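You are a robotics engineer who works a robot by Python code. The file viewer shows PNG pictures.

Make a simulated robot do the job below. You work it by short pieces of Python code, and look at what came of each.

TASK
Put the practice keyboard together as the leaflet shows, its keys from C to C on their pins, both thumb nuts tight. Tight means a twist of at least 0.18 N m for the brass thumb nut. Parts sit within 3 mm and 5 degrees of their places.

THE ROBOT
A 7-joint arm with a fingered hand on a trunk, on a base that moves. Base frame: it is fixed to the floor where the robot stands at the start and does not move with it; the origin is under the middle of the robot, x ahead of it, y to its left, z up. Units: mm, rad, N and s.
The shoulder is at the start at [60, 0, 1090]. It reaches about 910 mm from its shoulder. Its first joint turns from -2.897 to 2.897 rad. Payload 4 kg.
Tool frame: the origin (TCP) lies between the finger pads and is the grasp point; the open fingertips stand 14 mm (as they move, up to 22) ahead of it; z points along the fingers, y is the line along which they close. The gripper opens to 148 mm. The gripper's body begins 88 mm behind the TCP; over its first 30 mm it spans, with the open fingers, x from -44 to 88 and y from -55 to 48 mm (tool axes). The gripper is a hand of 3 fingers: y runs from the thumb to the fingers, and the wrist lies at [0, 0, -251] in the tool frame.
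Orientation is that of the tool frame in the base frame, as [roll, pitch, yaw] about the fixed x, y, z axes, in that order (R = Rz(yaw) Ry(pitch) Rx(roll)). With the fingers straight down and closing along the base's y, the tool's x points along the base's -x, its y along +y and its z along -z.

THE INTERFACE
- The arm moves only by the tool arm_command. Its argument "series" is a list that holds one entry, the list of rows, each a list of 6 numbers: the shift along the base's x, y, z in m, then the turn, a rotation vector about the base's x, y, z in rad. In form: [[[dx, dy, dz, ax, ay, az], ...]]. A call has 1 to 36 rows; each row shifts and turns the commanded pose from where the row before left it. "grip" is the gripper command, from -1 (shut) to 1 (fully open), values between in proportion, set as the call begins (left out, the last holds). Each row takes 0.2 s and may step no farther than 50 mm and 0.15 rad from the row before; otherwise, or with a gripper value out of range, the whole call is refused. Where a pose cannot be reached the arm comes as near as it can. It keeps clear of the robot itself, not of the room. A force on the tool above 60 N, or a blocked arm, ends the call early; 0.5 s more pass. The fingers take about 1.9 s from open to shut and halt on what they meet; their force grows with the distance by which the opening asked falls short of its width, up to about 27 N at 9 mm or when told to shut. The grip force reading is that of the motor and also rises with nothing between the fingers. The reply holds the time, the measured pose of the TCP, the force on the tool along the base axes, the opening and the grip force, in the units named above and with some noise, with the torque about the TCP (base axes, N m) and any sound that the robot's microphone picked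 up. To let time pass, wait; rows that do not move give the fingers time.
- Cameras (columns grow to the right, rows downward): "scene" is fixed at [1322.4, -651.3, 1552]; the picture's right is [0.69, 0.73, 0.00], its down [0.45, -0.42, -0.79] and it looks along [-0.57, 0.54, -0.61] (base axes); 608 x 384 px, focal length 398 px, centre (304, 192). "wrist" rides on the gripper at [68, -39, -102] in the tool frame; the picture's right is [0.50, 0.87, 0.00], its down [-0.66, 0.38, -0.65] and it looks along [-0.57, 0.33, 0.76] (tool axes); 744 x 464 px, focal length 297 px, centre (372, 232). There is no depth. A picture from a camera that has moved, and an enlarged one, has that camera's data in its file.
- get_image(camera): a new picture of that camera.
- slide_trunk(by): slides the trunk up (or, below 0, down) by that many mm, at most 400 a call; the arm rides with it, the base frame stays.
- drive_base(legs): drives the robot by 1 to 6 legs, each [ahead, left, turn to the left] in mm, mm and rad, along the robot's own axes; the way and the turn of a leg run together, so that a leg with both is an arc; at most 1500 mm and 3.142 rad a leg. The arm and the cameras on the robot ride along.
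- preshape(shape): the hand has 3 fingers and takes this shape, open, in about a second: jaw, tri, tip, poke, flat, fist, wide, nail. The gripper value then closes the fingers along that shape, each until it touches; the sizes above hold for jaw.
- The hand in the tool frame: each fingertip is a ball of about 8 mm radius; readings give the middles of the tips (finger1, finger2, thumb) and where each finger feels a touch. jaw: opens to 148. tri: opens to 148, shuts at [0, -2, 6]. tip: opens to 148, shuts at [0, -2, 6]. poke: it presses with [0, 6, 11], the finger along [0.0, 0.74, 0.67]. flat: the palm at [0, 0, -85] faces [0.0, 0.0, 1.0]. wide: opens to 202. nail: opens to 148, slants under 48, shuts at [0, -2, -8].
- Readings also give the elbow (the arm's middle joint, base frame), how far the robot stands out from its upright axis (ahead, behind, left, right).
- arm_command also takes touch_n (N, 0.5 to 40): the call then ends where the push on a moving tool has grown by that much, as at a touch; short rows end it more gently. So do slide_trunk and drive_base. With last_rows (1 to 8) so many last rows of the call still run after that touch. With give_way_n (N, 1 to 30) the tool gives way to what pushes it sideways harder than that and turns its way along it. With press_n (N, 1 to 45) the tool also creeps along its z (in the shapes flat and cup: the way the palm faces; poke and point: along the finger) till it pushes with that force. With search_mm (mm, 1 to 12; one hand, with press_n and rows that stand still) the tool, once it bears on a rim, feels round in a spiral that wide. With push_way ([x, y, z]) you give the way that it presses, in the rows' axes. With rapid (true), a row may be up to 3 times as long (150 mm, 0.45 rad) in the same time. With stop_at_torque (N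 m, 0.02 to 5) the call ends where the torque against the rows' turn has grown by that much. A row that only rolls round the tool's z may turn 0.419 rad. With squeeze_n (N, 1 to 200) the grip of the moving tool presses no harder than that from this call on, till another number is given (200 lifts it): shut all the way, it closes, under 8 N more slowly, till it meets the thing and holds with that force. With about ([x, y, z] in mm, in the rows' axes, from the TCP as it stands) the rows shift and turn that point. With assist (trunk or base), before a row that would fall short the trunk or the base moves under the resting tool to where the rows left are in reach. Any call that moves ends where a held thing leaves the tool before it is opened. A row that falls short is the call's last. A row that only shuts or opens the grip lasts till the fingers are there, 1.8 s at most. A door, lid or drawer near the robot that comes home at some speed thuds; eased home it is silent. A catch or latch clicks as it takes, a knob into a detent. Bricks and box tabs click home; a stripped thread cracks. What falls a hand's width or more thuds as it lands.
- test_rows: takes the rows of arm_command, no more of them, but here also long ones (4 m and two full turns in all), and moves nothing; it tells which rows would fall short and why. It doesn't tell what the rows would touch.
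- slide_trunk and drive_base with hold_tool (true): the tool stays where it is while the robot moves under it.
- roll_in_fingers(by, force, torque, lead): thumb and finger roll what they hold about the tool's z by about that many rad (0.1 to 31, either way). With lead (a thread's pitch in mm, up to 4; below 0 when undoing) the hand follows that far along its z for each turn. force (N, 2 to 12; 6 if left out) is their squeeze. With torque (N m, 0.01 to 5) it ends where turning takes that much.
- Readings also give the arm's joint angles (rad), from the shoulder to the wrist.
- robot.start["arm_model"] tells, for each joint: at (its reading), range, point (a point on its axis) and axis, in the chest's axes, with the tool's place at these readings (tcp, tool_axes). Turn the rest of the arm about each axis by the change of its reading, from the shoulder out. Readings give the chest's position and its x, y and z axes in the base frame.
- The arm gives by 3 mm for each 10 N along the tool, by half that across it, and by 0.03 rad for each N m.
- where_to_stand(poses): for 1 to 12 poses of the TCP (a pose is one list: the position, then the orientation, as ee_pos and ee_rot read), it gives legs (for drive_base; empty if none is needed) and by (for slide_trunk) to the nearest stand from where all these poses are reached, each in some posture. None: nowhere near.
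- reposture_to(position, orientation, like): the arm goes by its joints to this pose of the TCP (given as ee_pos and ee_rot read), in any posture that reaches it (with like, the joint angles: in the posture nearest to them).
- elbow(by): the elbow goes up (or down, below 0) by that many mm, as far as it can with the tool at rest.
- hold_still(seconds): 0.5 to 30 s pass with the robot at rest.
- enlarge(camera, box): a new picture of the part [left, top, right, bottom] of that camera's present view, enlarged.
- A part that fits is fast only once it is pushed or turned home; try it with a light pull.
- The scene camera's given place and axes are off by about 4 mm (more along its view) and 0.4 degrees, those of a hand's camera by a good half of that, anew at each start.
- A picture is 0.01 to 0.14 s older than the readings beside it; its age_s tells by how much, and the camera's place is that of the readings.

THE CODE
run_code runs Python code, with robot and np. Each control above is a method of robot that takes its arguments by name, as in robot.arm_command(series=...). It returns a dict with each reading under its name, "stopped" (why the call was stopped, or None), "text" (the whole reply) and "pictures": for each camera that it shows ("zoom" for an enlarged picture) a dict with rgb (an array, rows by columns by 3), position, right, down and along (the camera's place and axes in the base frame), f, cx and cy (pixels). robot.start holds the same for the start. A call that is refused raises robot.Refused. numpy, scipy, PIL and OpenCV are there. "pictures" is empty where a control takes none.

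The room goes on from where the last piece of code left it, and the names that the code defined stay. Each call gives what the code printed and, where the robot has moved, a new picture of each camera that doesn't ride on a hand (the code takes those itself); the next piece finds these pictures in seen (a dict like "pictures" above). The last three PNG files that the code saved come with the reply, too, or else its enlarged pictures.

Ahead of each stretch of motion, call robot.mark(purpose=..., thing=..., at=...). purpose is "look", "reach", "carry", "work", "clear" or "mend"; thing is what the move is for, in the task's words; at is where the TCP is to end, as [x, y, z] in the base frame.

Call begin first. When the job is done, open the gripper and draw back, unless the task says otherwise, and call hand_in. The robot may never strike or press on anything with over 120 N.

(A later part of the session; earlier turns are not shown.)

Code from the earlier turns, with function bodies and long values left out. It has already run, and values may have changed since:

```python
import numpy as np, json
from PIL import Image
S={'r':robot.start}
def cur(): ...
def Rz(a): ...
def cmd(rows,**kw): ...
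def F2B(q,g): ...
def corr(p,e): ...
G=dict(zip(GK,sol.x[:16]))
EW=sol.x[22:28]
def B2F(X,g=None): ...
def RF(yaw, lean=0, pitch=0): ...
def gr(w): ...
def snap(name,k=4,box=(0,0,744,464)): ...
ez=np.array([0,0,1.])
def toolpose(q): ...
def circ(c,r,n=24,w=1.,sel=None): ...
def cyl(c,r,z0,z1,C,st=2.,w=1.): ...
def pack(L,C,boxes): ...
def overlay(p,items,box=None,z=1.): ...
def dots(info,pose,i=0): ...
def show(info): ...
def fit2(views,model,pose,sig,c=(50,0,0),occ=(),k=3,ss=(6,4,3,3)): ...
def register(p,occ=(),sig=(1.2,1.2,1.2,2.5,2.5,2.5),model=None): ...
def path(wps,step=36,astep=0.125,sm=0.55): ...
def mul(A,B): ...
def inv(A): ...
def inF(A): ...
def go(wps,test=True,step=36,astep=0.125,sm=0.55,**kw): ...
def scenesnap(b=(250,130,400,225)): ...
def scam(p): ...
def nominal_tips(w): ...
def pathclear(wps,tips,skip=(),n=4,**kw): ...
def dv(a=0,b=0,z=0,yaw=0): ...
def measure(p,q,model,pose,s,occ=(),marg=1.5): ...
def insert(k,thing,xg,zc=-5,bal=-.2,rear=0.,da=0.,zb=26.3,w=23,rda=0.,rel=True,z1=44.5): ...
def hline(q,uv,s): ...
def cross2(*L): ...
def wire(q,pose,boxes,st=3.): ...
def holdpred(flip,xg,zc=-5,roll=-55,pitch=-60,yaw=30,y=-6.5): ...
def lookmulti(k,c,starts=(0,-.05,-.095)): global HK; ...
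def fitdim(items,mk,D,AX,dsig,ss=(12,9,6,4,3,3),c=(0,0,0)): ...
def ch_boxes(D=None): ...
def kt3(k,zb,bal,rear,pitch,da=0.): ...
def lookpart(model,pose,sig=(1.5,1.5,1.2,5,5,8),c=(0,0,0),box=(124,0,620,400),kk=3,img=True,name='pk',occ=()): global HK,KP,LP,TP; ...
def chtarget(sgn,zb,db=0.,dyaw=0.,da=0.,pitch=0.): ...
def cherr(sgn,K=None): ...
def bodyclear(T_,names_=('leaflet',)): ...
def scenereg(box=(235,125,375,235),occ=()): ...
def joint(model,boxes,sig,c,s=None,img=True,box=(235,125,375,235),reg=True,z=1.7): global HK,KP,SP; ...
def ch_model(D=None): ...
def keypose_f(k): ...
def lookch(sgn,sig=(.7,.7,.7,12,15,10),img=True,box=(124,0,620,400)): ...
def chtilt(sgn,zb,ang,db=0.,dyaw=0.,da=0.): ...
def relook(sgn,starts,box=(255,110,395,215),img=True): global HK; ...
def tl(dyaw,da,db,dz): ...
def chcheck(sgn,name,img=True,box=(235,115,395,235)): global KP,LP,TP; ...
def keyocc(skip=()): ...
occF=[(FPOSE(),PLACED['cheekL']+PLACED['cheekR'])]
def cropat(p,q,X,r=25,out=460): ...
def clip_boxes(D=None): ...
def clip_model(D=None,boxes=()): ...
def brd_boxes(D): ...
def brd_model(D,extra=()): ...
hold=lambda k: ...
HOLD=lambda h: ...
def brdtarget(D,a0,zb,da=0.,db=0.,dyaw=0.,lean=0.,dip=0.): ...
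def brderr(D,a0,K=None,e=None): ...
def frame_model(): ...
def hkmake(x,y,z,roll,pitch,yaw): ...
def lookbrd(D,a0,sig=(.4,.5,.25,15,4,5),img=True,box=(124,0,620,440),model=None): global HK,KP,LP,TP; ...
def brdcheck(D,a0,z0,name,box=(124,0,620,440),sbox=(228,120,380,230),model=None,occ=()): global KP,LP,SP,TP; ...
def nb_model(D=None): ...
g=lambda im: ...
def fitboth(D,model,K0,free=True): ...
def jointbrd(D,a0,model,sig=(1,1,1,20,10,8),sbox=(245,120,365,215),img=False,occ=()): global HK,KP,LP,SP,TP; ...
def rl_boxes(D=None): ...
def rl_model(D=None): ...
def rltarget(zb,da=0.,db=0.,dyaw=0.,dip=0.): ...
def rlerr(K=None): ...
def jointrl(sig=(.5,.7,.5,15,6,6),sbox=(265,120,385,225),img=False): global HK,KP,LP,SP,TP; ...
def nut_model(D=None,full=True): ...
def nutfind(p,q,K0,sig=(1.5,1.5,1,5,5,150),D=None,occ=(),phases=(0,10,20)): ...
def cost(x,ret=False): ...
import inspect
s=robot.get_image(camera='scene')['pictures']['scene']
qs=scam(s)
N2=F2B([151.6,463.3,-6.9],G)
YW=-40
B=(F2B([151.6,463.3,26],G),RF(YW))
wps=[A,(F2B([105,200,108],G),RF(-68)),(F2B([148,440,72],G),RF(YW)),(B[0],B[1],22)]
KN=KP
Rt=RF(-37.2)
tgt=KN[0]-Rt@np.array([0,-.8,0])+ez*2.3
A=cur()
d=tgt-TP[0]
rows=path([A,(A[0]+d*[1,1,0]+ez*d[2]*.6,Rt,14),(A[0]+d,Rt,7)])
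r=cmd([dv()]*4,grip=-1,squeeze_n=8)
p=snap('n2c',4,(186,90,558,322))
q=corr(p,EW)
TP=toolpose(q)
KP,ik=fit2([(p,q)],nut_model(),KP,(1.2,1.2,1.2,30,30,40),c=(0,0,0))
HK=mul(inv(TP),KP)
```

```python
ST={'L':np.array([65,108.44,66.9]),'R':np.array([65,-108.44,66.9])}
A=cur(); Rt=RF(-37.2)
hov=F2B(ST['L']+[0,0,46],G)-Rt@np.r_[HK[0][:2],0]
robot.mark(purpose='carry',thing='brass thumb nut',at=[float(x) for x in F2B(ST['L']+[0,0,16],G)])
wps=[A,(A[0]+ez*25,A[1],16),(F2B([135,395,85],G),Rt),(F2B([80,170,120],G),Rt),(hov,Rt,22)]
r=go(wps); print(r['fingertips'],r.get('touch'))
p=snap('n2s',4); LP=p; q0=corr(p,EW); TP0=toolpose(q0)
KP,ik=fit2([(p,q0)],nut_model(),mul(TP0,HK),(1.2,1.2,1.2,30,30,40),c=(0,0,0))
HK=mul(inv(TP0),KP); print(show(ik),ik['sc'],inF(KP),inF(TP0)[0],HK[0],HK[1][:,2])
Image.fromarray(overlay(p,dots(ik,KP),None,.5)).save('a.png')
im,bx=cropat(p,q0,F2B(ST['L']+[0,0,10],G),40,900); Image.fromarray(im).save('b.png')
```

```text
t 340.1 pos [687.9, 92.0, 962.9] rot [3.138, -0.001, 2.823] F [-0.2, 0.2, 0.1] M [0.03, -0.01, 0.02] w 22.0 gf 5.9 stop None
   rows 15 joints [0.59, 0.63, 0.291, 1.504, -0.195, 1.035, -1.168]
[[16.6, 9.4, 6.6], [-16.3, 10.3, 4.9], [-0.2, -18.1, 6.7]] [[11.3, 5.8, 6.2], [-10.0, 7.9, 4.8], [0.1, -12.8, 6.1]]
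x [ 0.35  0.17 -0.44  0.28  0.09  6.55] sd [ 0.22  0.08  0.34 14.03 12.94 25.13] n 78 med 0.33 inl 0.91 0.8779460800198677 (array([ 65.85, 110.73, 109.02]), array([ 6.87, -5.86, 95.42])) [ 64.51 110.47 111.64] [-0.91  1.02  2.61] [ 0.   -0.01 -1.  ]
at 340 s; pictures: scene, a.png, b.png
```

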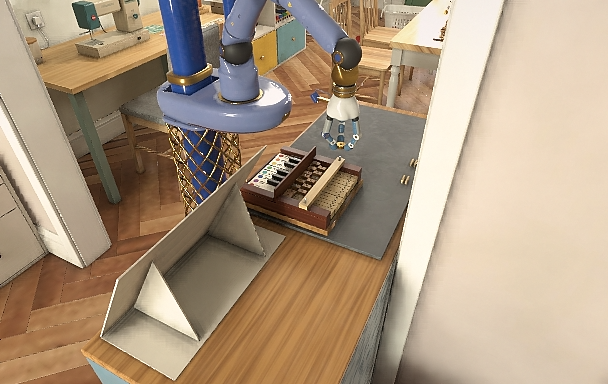

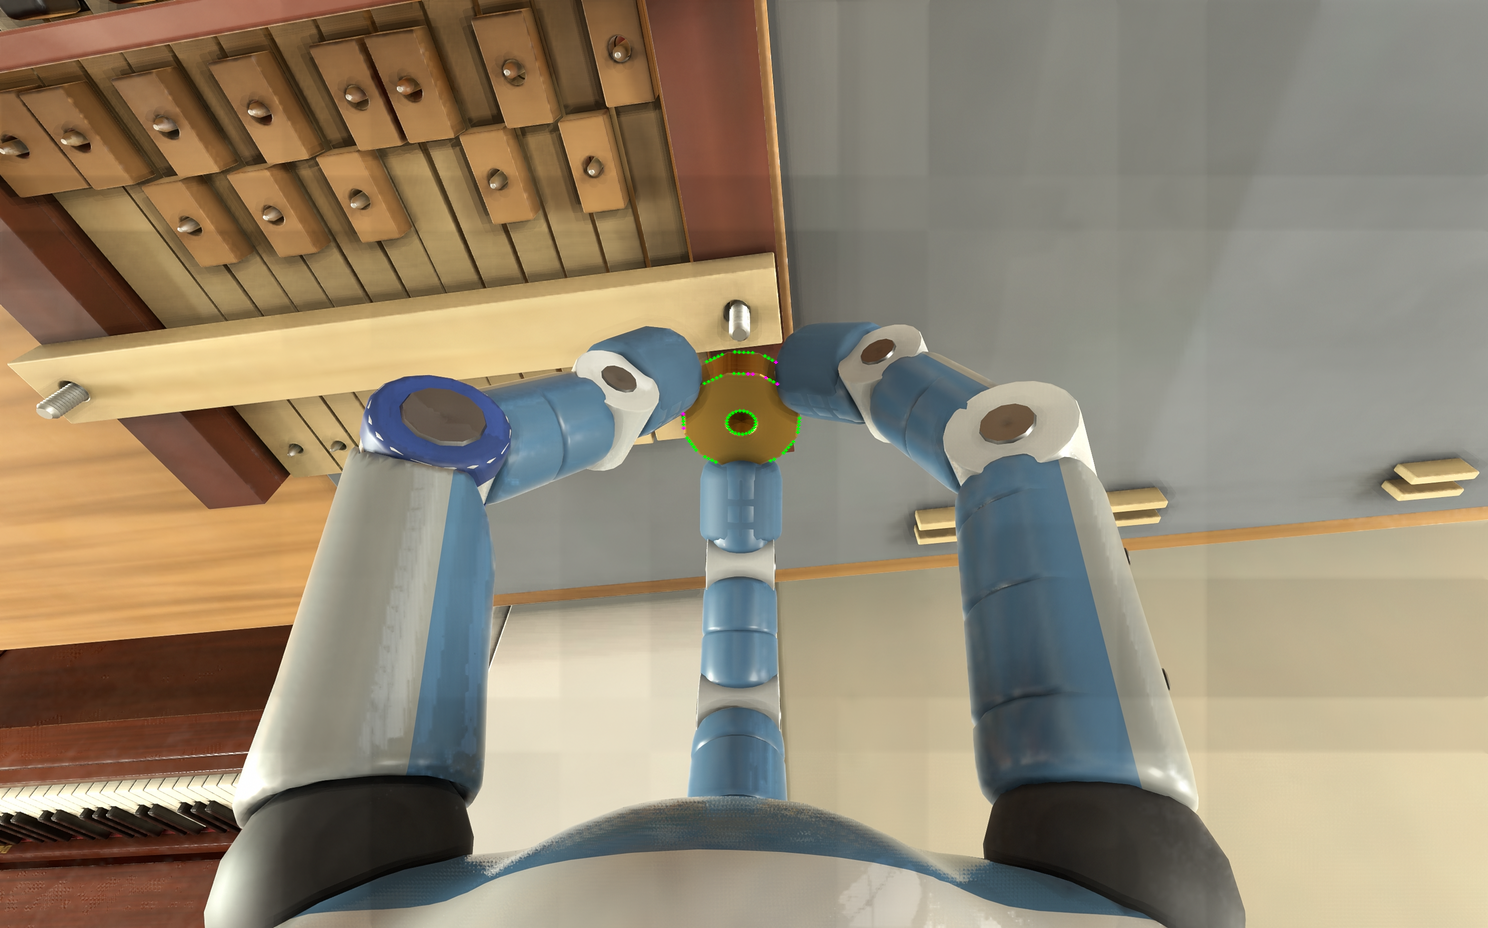

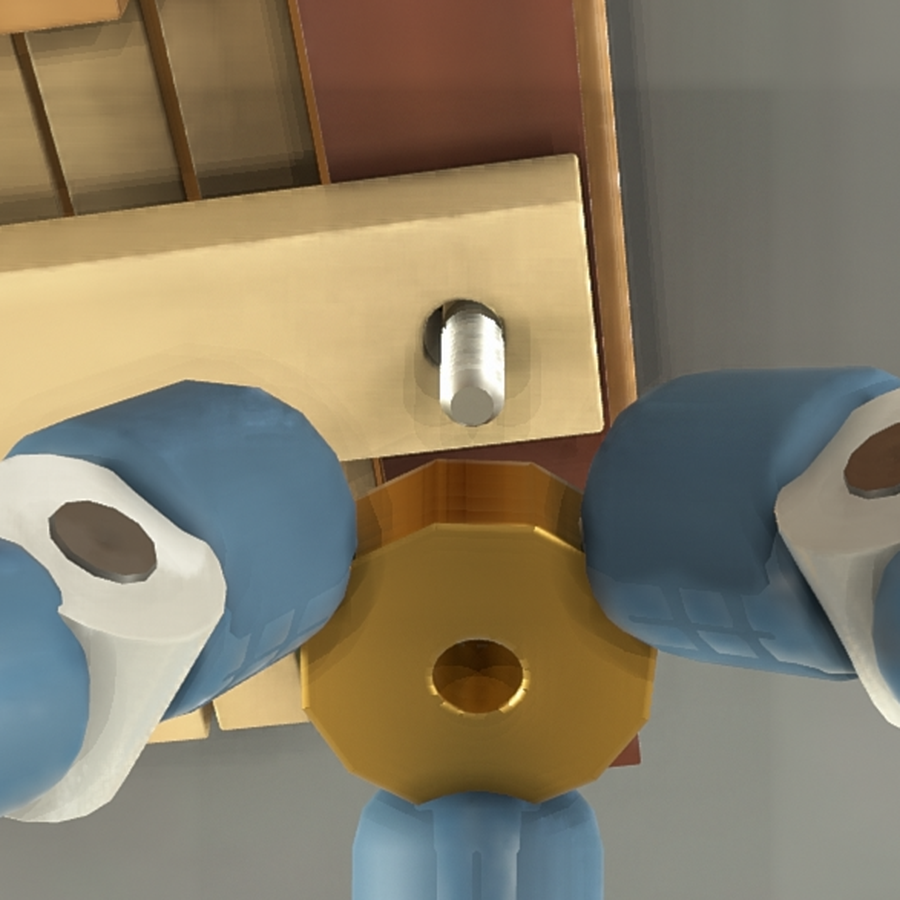

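```python
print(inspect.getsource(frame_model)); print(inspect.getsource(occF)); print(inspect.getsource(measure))
s=scenesnap((315,125,365,180)); qs=scam(s)
im,bx=cropat(s,qs,F2B(ST['L']+[0,0,20],G),55,1000); Image.fromarray(im).save('b.png')
```

```text
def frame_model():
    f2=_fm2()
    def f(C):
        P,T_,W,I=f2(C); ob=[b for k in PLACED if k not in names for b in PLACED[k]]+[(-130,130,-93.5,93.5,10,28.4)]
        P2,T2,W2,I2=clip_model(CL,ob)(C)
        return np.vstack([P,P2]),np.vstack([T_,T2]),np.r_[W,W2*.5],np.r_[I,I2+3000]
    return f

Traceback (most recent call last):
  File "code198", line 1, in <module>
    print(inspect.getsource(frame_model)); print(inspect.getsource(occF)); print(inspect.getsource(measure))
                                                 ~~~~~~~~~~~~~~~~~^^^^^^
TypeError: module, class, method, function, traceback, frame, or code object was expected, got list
at 340 s; pictures: none, as the robot has not moved
```

```python
s=scenesnap((315,125,365,180)); qs=scam(s)
im,bx=cropat(s,qs,F2B(ST['L']+[0,0,20],G),55,1000); Image.fromarray(im).save('b.png'); print(bx)
```

```text
(38, 40, 268, 269)
at 340 s; pictures: b.png
```

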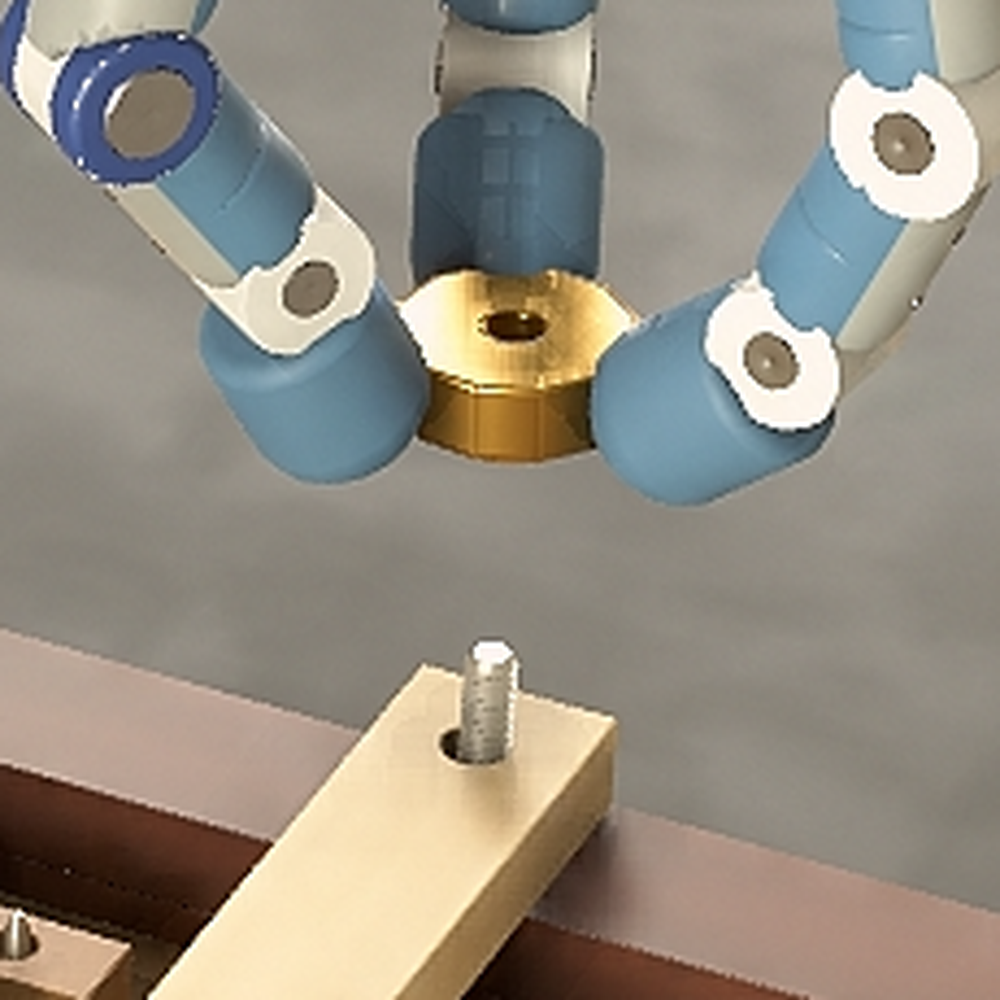

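```python
def stud_model(rt=2.0,ln=9.):
    def f(C):
        L=cyl(np.zeros(2),3.0,-ln,-1.5,C,st=.7,w=1.)+[circ((0,0,0),rt,20,.8)]
        return pack(L,C,[])
    return f
def nut_model_s(C):
    # what the scene camera sees between two fingers
    P,T_,W,I=nut_model()(C); d=C[:2]/np.linalg.norm(C[:2]); lat=np.abs(P[:,:2]@[-d[1],d[0]]); fr=P[:,:2]@d
    m=(np.linalg.norm(P[:,:2],axis=1)<5)|((fr>0)&(lat<7.5))
    return P[m],T_[m],np.where(I[m]==I.max(),2.,W[m]),I[m]
def tri(rays):
    A=0;b=0
    for C,X in rays:
        d=X-C; d/=np.linalg.norm(d); M=np.eye(3)-np.outer(d,d); A=A+M; b=b+M@C
    X0=np.linalg.solve(A,b); return X0,[float(np.linalg.norm(np.cross((X-C)/np.linalg.norm(X-C),X0-C))) for C,X in rays]
def nutstud(side,p,s,wstud=True,img=True):
    global KP,HK,TP,SW
    q0=corr(p,EW); TP=toolpose(q0); qs=scam(s); Rg=Rz(G['yaw']); Cw=np.array(q0['position']); Cs=np.array(qs['position'])
    KP,ik=fit2([(p,q0)],nut_model(),mul(TP,HK),(1.2,1.2,1.2,30,30,40),c=(0,0,0)); HK=mul(inv(TP),KP)
    S0=(F2B(ST[side],G),Rg)
    Ks,iks=fit2([(s,qs)],nut_model_s,KP,(2,2,2,10,10,20),c=(0,0,0))
    Ss,iss=fit2([(s,qs)],stud_model(),S0,(2,2,2,2,2,1),c=(0,0,0))
    print('wrist nut',B2F(KP[0]),round(ik['sc'],2),ik['inl'],HK[0],'axis',Rg.T@KP[1][:,2]*1000); print('scene nut',B2F(Ks[0]),round(iks['sc'],2),iks['inl'],'stud',B2F(Ss[0]),round(iss['sc'],2),iss['inl'])
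    Xn,en=tri([(Cw,KP[0]),(Cs,Ks[0])]); out=dict(Xn=Xn,Ks=Ks,Ss=Ss,Cs=Cs,Cw=Cw)
    it=dots(ik,KP)
    if wstud:
        Sw,isw=fit2([(p,q0)],stud_model(),S0,(2,2,2,2,2,1),c=(0,0,0)); it+=dots(isw,Sw)
        Xs,es=tri([(Cw,Sw[0]),(Cs,Ss[0])]); out.update(Xs=Xs,Sw=Sw)
        print('wrist stud',B2F(Sw[0]),round(isw['sc'],2),isw['inl']); print('tri nut',B2F(Xn),en,'stud',B2F(Xs),es,'nut-stud',B2F(Xn)-B2F(Xs))
    if img:
        _,bx=cropat(p,q0,F2B(ST[side]+[0,0,18],G),30,900); a=overlay(p,it,bx,800/(bx[2]-bx[0]))
        _,bx=cropat(s,qs,F2B(ST[side]+[0,0,15],G),42,900); b=overlay(s,dots(iks,Ks)+dots(iss,Ss),bx,800/(bx[2]-bx[0]))
        h=min(len(a),len(b)); Image.fromarray(np.hstack([a[:h],b[:h]])).save('a.png')
    return out
NS=nutstud('L',LP,s)
q,inf=register(LP); print(show(inf)); print('registered tcp',inF(toolpose(q))[0],'nut',inF(mul(toolpose(q),HK)))
Sw,isw=fit2([(LP,q)],stud_model(),(F2B(ST['L'],G),Rz(G['yaw'])),(1,1,.3,2,2,1),c=(0,0,0)); print('L',B2F(Sw[0]))
Sw,isw=fit2([(LP,q)],stud_model(),(F2B(ST['R'],G),Rz(G['yaw'])),(1,1,.3,2,2,1),c=(0,0,0)); print('R',B2F(Sw[0]))
```

```text
wrist nut [ 65.89 110.73 108.96] 0.88 0.9230769230769231 [-0.94  1.04  2.68] axis [ -7.22  -6.97 999.84]
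scene nut [ 64.51 109.97 108.55] 0.68 0.9375 stud [ 64.9  108.75  67.39] 0.46 0.825
wrist stud [ 65.99 110.13  67.76] 0.69 0.9487179487179487
tri nut [ 65.08 110.33 108.97] [0.7841295730680004, 0.7841295730679931] stud [ 65.37 109.66  67.4 ] [0.8556278287086179, 0.8556278287085863] nut-stud [-0.29  0.67 41.57]
x [ 0.8   1.69  0.14  0.09 -0.03 -0.45] sd [0.32 0.22 0.34 1.49 1.65 0.73] n 302 med 0.83 inl 0.67
registered tcp [ 63.71 108.8  111.5 ] nut (array([ 65.09, 109.07, 108.82]), array([ 6.54, -7.46, 98.46]))
L [ 65.53 108.41  66.94]
R [  65.08 -109.13   66.99]
at 340 s; pictures: a.png
```

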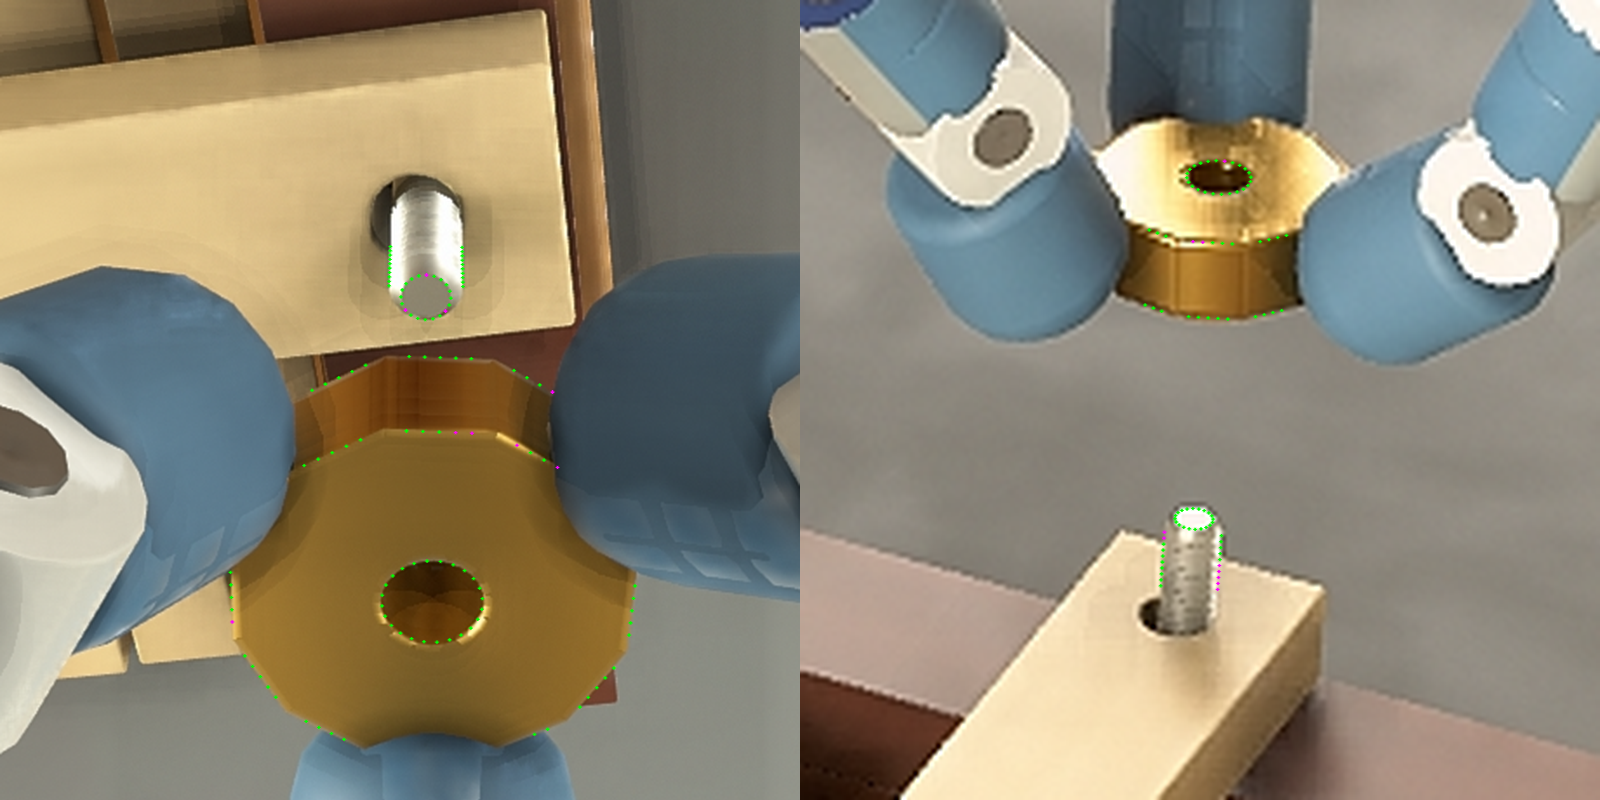

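```python
NS0=NS
r=cmd([dv(.3,-.65,-9),dv(0,0,-9),dv(0,0,-5),dv(0,0,-2)],touch_n=3)
p=snap('n2t',4); LP=p; s=scenesnap((315,125,365,180))
NS=nutstud('L',p,s,wstud=False)
q,inf=register(LP); print(show(inf)); print('registered tcp',inF(toolpose(q))[0],'nut',inF(mul(toolpose(q),HK)))
def scene_off(NS):
    # sideways and height offset of the nut from the stud as the scene camera sees it
    Cs=NS['Cs']; S_=NS['Ss'][0]; N_=NS['Ks'][0]; d=(S_-Cs)*[1,1,0]; d/=np.linalg.norm(d); n=np.array([d[1],-d[0],0]); 
    t=((S_-Cs)@d)/((N_-Cs)@d); X=Cs+(N_-Cs)*t
    return (X-S_)@n,(X-S_)[2],n@Rz(G['yaw'])
print(scene_off(NS0),scene_off(NS))
```

```text
t 341.5 pos [687.6, 92.8, 938.1] rot [3.14, -0.001, 2.823] F [0.6, -0.2, -0.3] M [-0.01, 0.01, 0.01] w 22.0 gf 5.2 stop None
wrist nut [ 64.53 111.4   84.89] 0.86 0.8571428571428571 [-1.17  1.22  2.89] axis [-18.55   3.04 999.65]
scene nut [ 64.57 111.29  84.65] 0.68 0.9791666666666666 stud [ 64.85 107.94  66.17] 0.41 0.825
x [-0.8   1.23  0.19 -1.08 -0.59  0.05] sd [0.2  0.16 0.24 1.11 1.17 0.66] n 305 med 0.78 inl 0.70
registered tcp [ 63.59 110.01  87.53] nut (array([ 65.27, 110.28,  84.64]), array([ -2.77, -17.78,  97.21]))
(np.float64(0.0796533108535967), np.float64(41.93651393268465), array([0.93, 0.36, 0.  ])) (np.float64(0.9650681890591438), np.float64(20.50014408883169), array([0.93, 0.36, 0.  ]))
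at 341 s; pictures: scene, a.png
```

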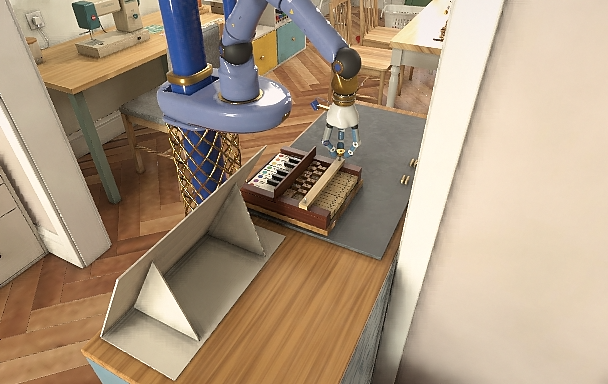

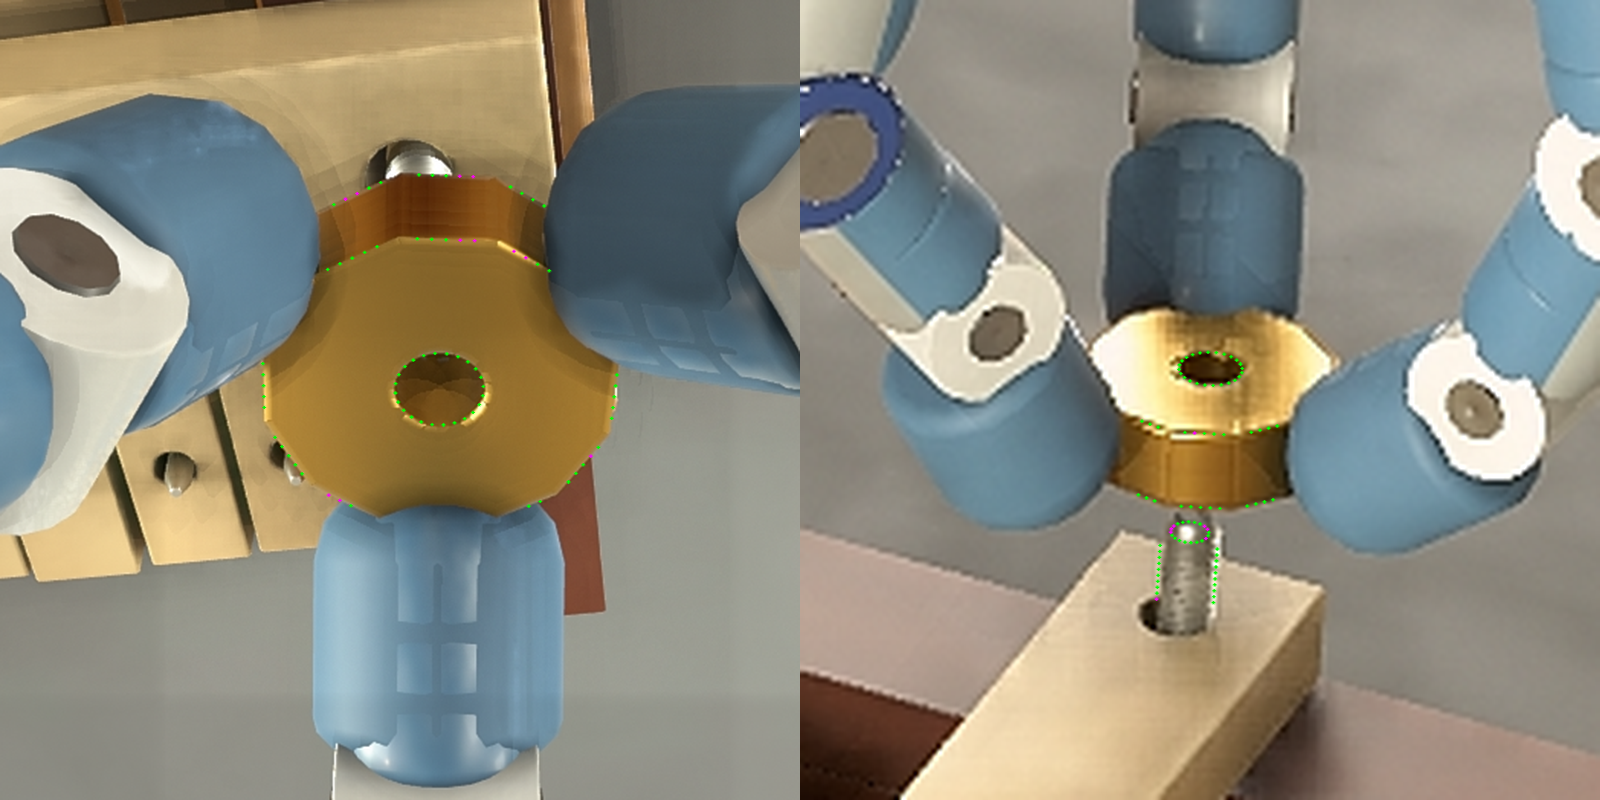

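```python
ST['L']=np.array([65.45,108.41,66.9])
r=cmd([dv(.1,-1.8,-1),dv(0,0,-1)],touch_n=3)
def nutcheck(side,box,img=True):
    global LP,NS
    p=snap('n',4); LP=p; s=scenesnap(box)
    NS=nutstud(side,p,s,wstud=False,img=img)
    q,inf=register(LP); K=mul(toolpose(q),HK); e=B2F(K[0])-ST[side]; print(show(inf)); print('registered tcp',inF(toolpose(q))[0],'nut-stud',e,'tilt',inF(K)[1])
    N_=dict(NS); N_['Ss']=NS0['Ss']; print('scene off',scene_off(N_))
    return e
e=nutcheck('L',(315,125,365,180))
```

```text
t 342.2 pos [690.0, 89.3, 936.7] rot [3.14, -0.001, 2.823] F [0.0, 0.0, -0.5] M [-0.01, -0.01, -0.01] w 21.6 gf 5.8 stop None
wrist nut [ 65.91 107.69  81.52] 0.85 0.9054054054054054 [-1.55  1.23  3.23] axis [-22.26  -1.3  999.48]
scene nut [ 65.21 108.14  82.55] 0.67 0.9791666666666666 stud [ 61.22 109.86  71.42] 0.45 0.55
x [-0.17  0.53 -0.56 -0.14  0.44 -1.05] sd [0.2  0.16 0.24 1.16 1.15 0.65] n 319 med 0.75 inl 0.66
registered tcp [ 64.16 107.21  85.33] nut-stud [ 0.7  -1.15 15.21] tilt [  0.6  -22.7   86.09]
scene off (np.float64(0.06873873191070073), np.float64(14.731299054795272), array([0.93, 0.36, 0.  ]))
at 342 s; pictures: scene, a.png
```

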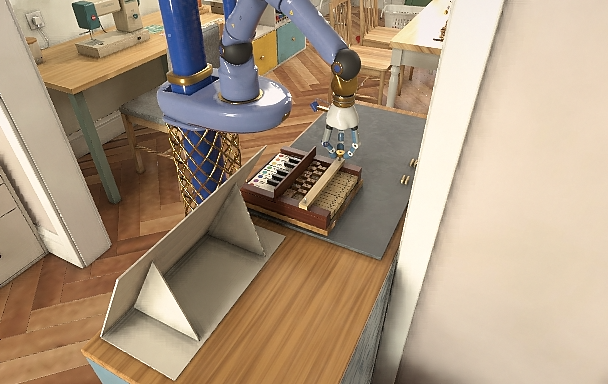

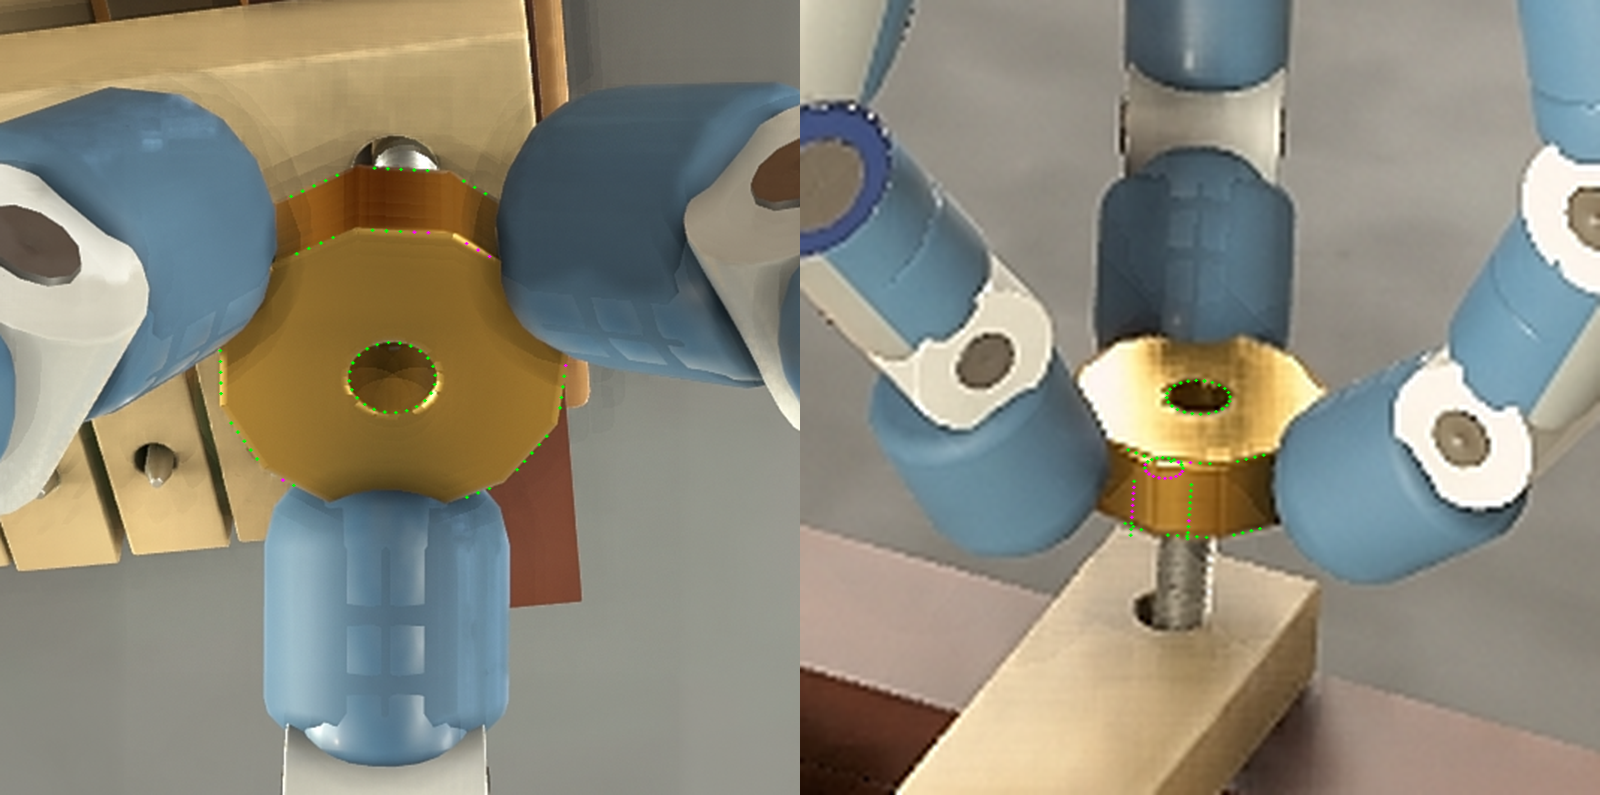

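```python
r=cmd([dv(-.3,.5,-1.2)]+[dv(0,0,-1.2)]*5,touch_n=2.5); print(r['text'][:400])
e=nutcheck('L',(315,125,365,180))
```

```text
t 343.8 pos [688.3, 91.6, 927.6] rot [3.14, -0.001, 2.823] F [0.3, -0.5, -0.7] M [-0.01, 0.01, 0.01] w 21.2 gf 5.6 stop None
t: 343.8
ee_pos: [688.3, 91.6, 927.6]
ee_rot: [3.14, -0.001, 2.823]
wrist_force: [0.3, -0.5, -0.7]
moment: [-0.01, 0.01, 0.01]
width: 21.2
gripper_force: 5.6
shape: tip
fingertips: [[15.4, 9.3, 6.9], [-17.2, 10.4, 5.5], [-0.2, -18.1, 6.7]]
touch: [[10.1, 7.6, 6.4], [-11.5, 7.9, 5.8], [0.1, -13.1, 6.6]]
joint angles: [0.585, 0.675, 0.279, 1.536, -0.209, 0.958, -1.159]
elbow: [401.6, 70.7, 1338.3]
j
wrist nut [ 65.12 108.43  74.45] 0.84 0.9054054054054054 [-2.01  1.36  3.71] axis [-28.46   3.34 999.24]
scene nut [ 64.47 108.8   75.31] 0.63 0.9791666666666666 stud [ 62.49 107.52  67.27] 0.46 0.6
x [-0.52  0.76 -0.22 -1.6   0.39  0.1 ] sd [0.18 0.14 0.21 1.02 1.04 0.61] n 326 med 0.74 inl 0.69
registered tcp [ 63.25 107.95  78.39] nut-stud [ 0.23 -0.58  7.78] tilt [ -2.77 -28.77  81.88]
scene off (np.float64(-0.3766872829166591), np.float64(8.04993191291203), array([0.93, 0.36, 0.  ]))
at 344 s; pictures: scene, a.png
```

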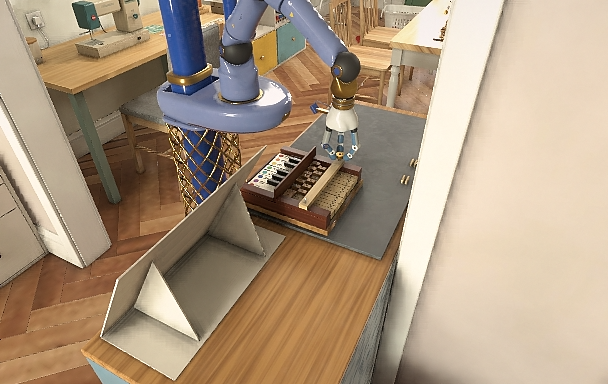

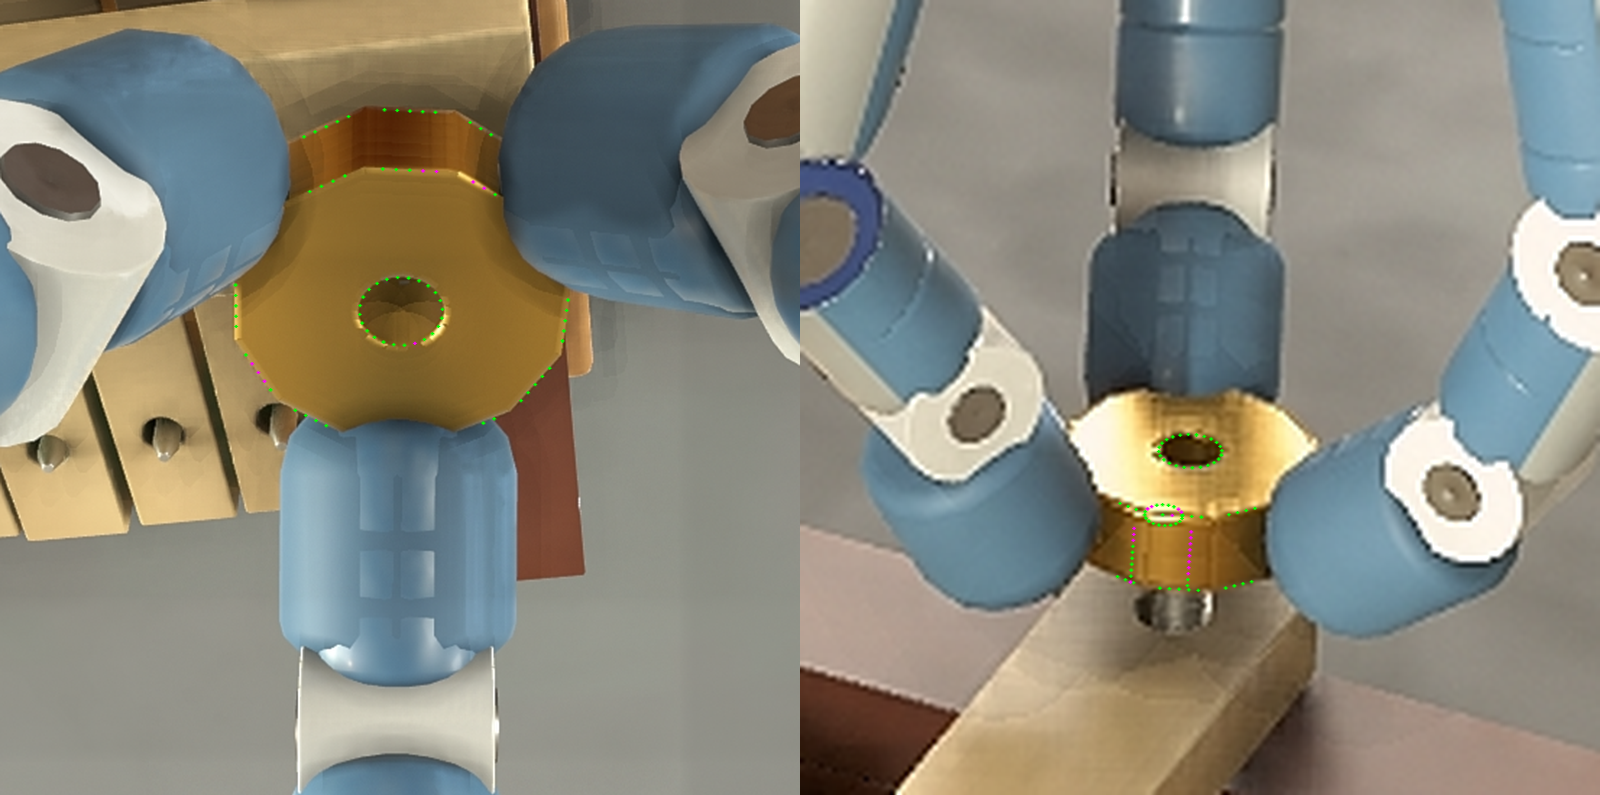

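```python
r=cmd([dv(0,0,-1.0)]*6,touch_n=2.5); print(r['text'][:400])
e=nutcheck('L',(315,125,365,180))
```

```text
t 345.1 pos [688.9, 90.2, 925.3] rot [3.14, -0.001, 2.823] F [-0.1, -0.2, 0.8] M [-0.02, -0.03, 0.0] w 21.3 gf 7.1 stop stopped in row 4: the force on the tool changed by as much as was asked; the commanded pose now lies on the row's line, as far along as the tool got
t: 345.1
ee_pos: [688.9, 90.2, 925.3]
ee_rot: [3.14, -0.001, 2.823]
wrist_force: [-0.1, -0.2, 0.8]
moment: [-0.02, -0.03, 0.0]
width: 21.3
gripper_force: 7.1
shape: tip
fingertips: [[15.4, 9.3, 6.9], [-16.1, 10.1, 6.5], [-0.2, -18.1, 6.7]]
touch: [[10.3, 7.5, 6.0], [-12.0, 8.4, 5.7], [0.3, -11.6, 5.8]]
joint angles: [0.583, 0.681, 0.278, 1.539, -0.211, 0.951, -1.157]
elbow: [403.8, 70.1, 1335.7]
j
wrist nut [ 65.73 108.41  70.81] 0.87 0.9452054794520548 [-2.34  1.71  3.67] axis [-26.83  -0.41 999.24]
scene nut [ 64.71 109.1   72.31] 0.61 0.9583333333333334 stud [ 70.11 109.8   66.36] 0.43 0.75
x [-0.15  0.4  -0.61 -1.1   0.23 -2.21] sd [0.17 0.13 0.21 1.02 1.03 0.6 ] n 328 med 0.76 inl 0.69
registered tcp [ 63.02 108.37  75.09] nut-stud [ 0.48 -0.1   4.53] tilt [  0.51 -27.24  89.85]
scene off (np.float64(-0.04829091018483335), np.float64(5.1752824298035875), array([0.93, 0.36, 0.  ]))
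at 345 s; pictures: scene, a.png
```

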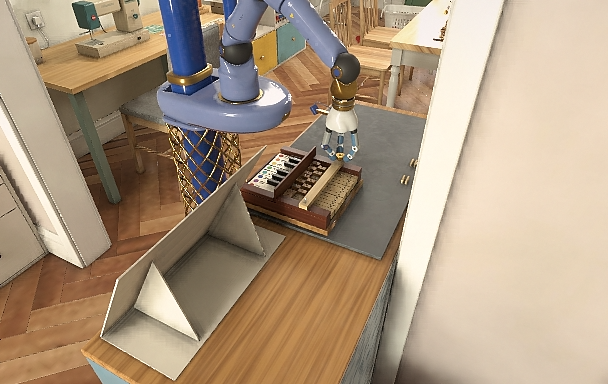

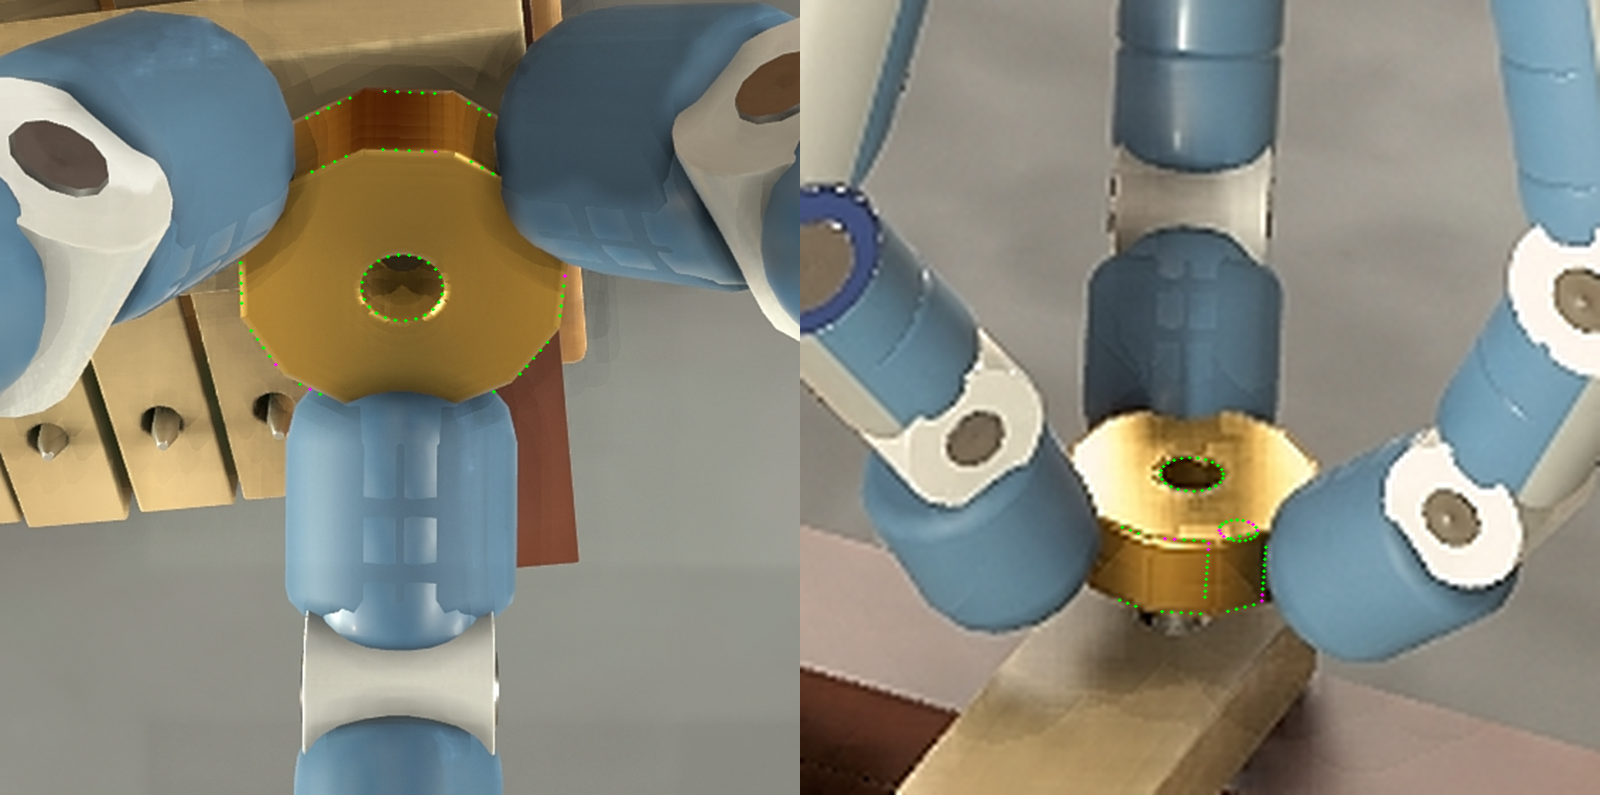

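```python
robot.mark(purpose='work',thing='brass thumb nut',at=[float(x) for x in cur()[0]-ez*3])
r=robot.roll_in_fingers(by=9,lead=1.0,torque=0.27,force=6); S['r']=r; print(r['text'])
e=nutcheck('L',(315,125,365,180))
```

```text
t: 374.4
ee_pos: [690.0, 92.2, 924.0]
ee_rot: [-3.13, 0.002, 0.101]
wrist_force: [0.2, 0.0, -0.2]
mean force: [0.17, 0.37, 0.38]
moment: [-0.02, 0.01, -0.02]
width: 32.2
gripper_force: 0.0
shape: tip
fingertips: [[20.9, 12.0, 5.7], [-20.9, 12.5, 5.8], [0.0, -24.0, 6.0]]
joint angles: [0.141, 0.703, -0.372, 1.529, 0.304, 0.969, 1.199]
elbow: [413.4, 150.7, 1328.5]
trunk travel left (down, up): [-530.0, 60.0]
robot x, y, heading: [115.3, 97.2, 0.335]
stands out: [645.0, 319.0, 334.0, 318.0]
chest position: [114.1, 100.0, 1094.2]
chest axes: [[0.9442, 0.3295, -0.0001], [-0.3295, 0.9442, 0.0], [0.0001, 0.0, 1.0]]
fingers rolled: 9.006
strokes: 4
wrist nut [ 64.84 108.81  70.09] 0.81 0.7317073170731707 [-1.94  0.67  2.86] axis [ 20.11 -10.17 999.36]
scene nut [ 64.58 109.32  70.77] 0.7 0.9375 stud [ 70.64 108.6   64.31] 0.44 0.55
x [ 0.72  0.61 -0.23 -2.45 -0.05 -1.71] sd [0.16 0.17 0.24 1.14 0.76 0.65] n 349 med 0.72 inl 0.76
registered tcp [ 66.19 108.5   73.14] nut-stud [-1.29 -0.08  3.37] tilt [  -21.25    23.59 -2562.18]
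scene off (np.float64(-0.08675556145091136), np.float64(3.7996280575715673), array([0.93, 0.36, 0.  ]))
at 374 s; pictures: scene, a.png
```

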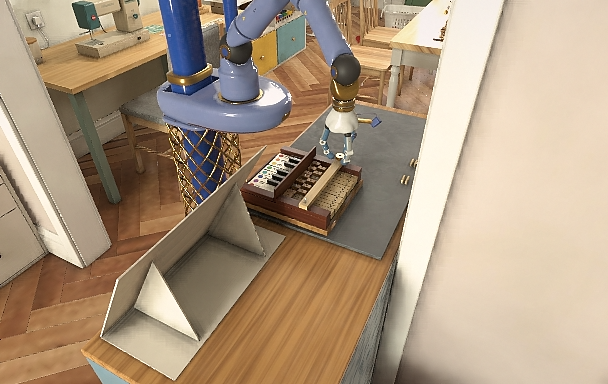

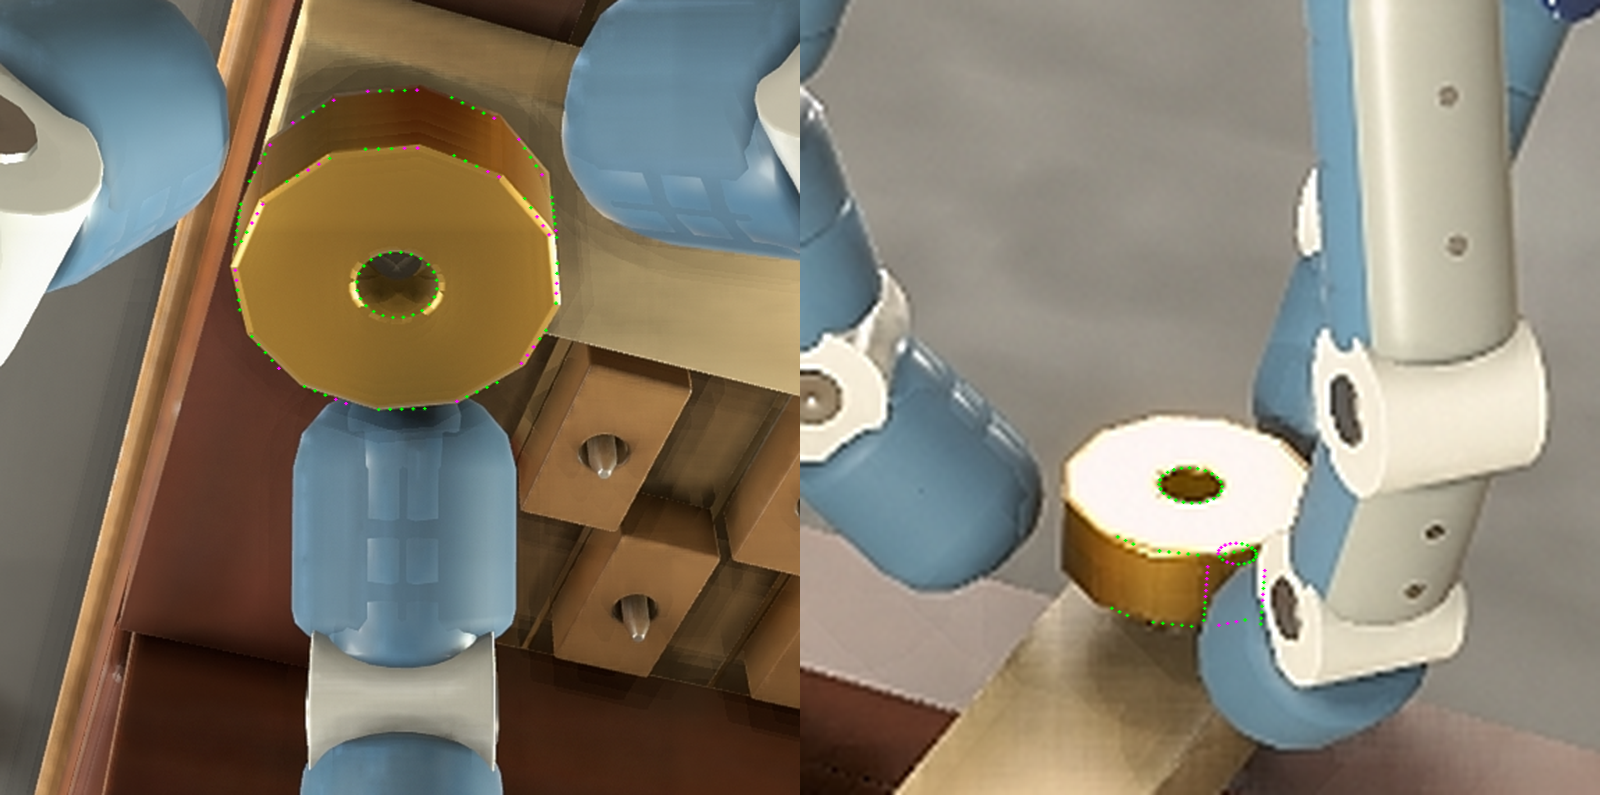

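```python
r=robot.roll_in_fingers(by=22,lead=1.0,torque=0.27,force=6); S['r']=r; print(r['text'])
e=nutcheck('L',(315,125,365,180))
```

```text
t: 469.2
ee_pos: [688.8, 92.1, 919.6]
ee_rot: [-3.124, 0.016, -1.583]
wrist_force: [-0.3, 0.4, -0.4]
mean force: [-0.18, -0.13, 0.23]
moment: [-0.01, 0.01, 0.01]
width: 53.0
gripper_force: 0.2
shape: tip
fingertips: [[29.9, 17.1, 6.1], [-29.4, 16.7, 6.1], [0.6, -33.2, 5.7]]
joint angles: [-0.094, 0.798, -0.745, 1.555, 0.63, 1.023, 2.656]
elbow: [418.3, 204.9, 1312.9]
trunk travel left (down, up): [-530.0, 60.0]
robot x, y, heading: [115.3, 97.2, 0.335]
stands out: [613.0, 319.0, 334.0, 318.0]
chest position: [114.1, 100.0, 1094.2]
chest axes: [[0.9442, 0.3295, -0.0001], [-0.3295, 0.9442, 0.0], [0.0001, 0.0001, 1.0]]
fingers rolled: 16.93
strokes: 10
stopped: it turns too hard, or the strokes slip, at about 0.24 N m
wrist nut [ 64.6  110.12  66.78] 0.9 0.9105691056910569 [-0.79  0.52  1.15] axis [ -8.2  -21.83 999.4 ]
scene nut [ 64.25 110.4   67.32] 0.65 0.9583333333333334 stud [ 63.75 104.7   62.6 ] 0.38 0.5
x [ 0.12  0.94 -0.79  1.23  2.95  0.03] sd [0.19 0.3  0.14 2.16 1.14 0.71] n 168 med 1.15 inl 0.65
registered tcp [ 64.99 108.11  68.58] nut-stud [-0.66  0.63  0.54] tilt [   1.09  -28.21 2094.93]
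scene off (np.float64(0.00010857171076120553), np.float64(1.0732598626319714), array([0.93, 0.36, 0.  ]))
at 469 s; pictures: scene, a.png
```

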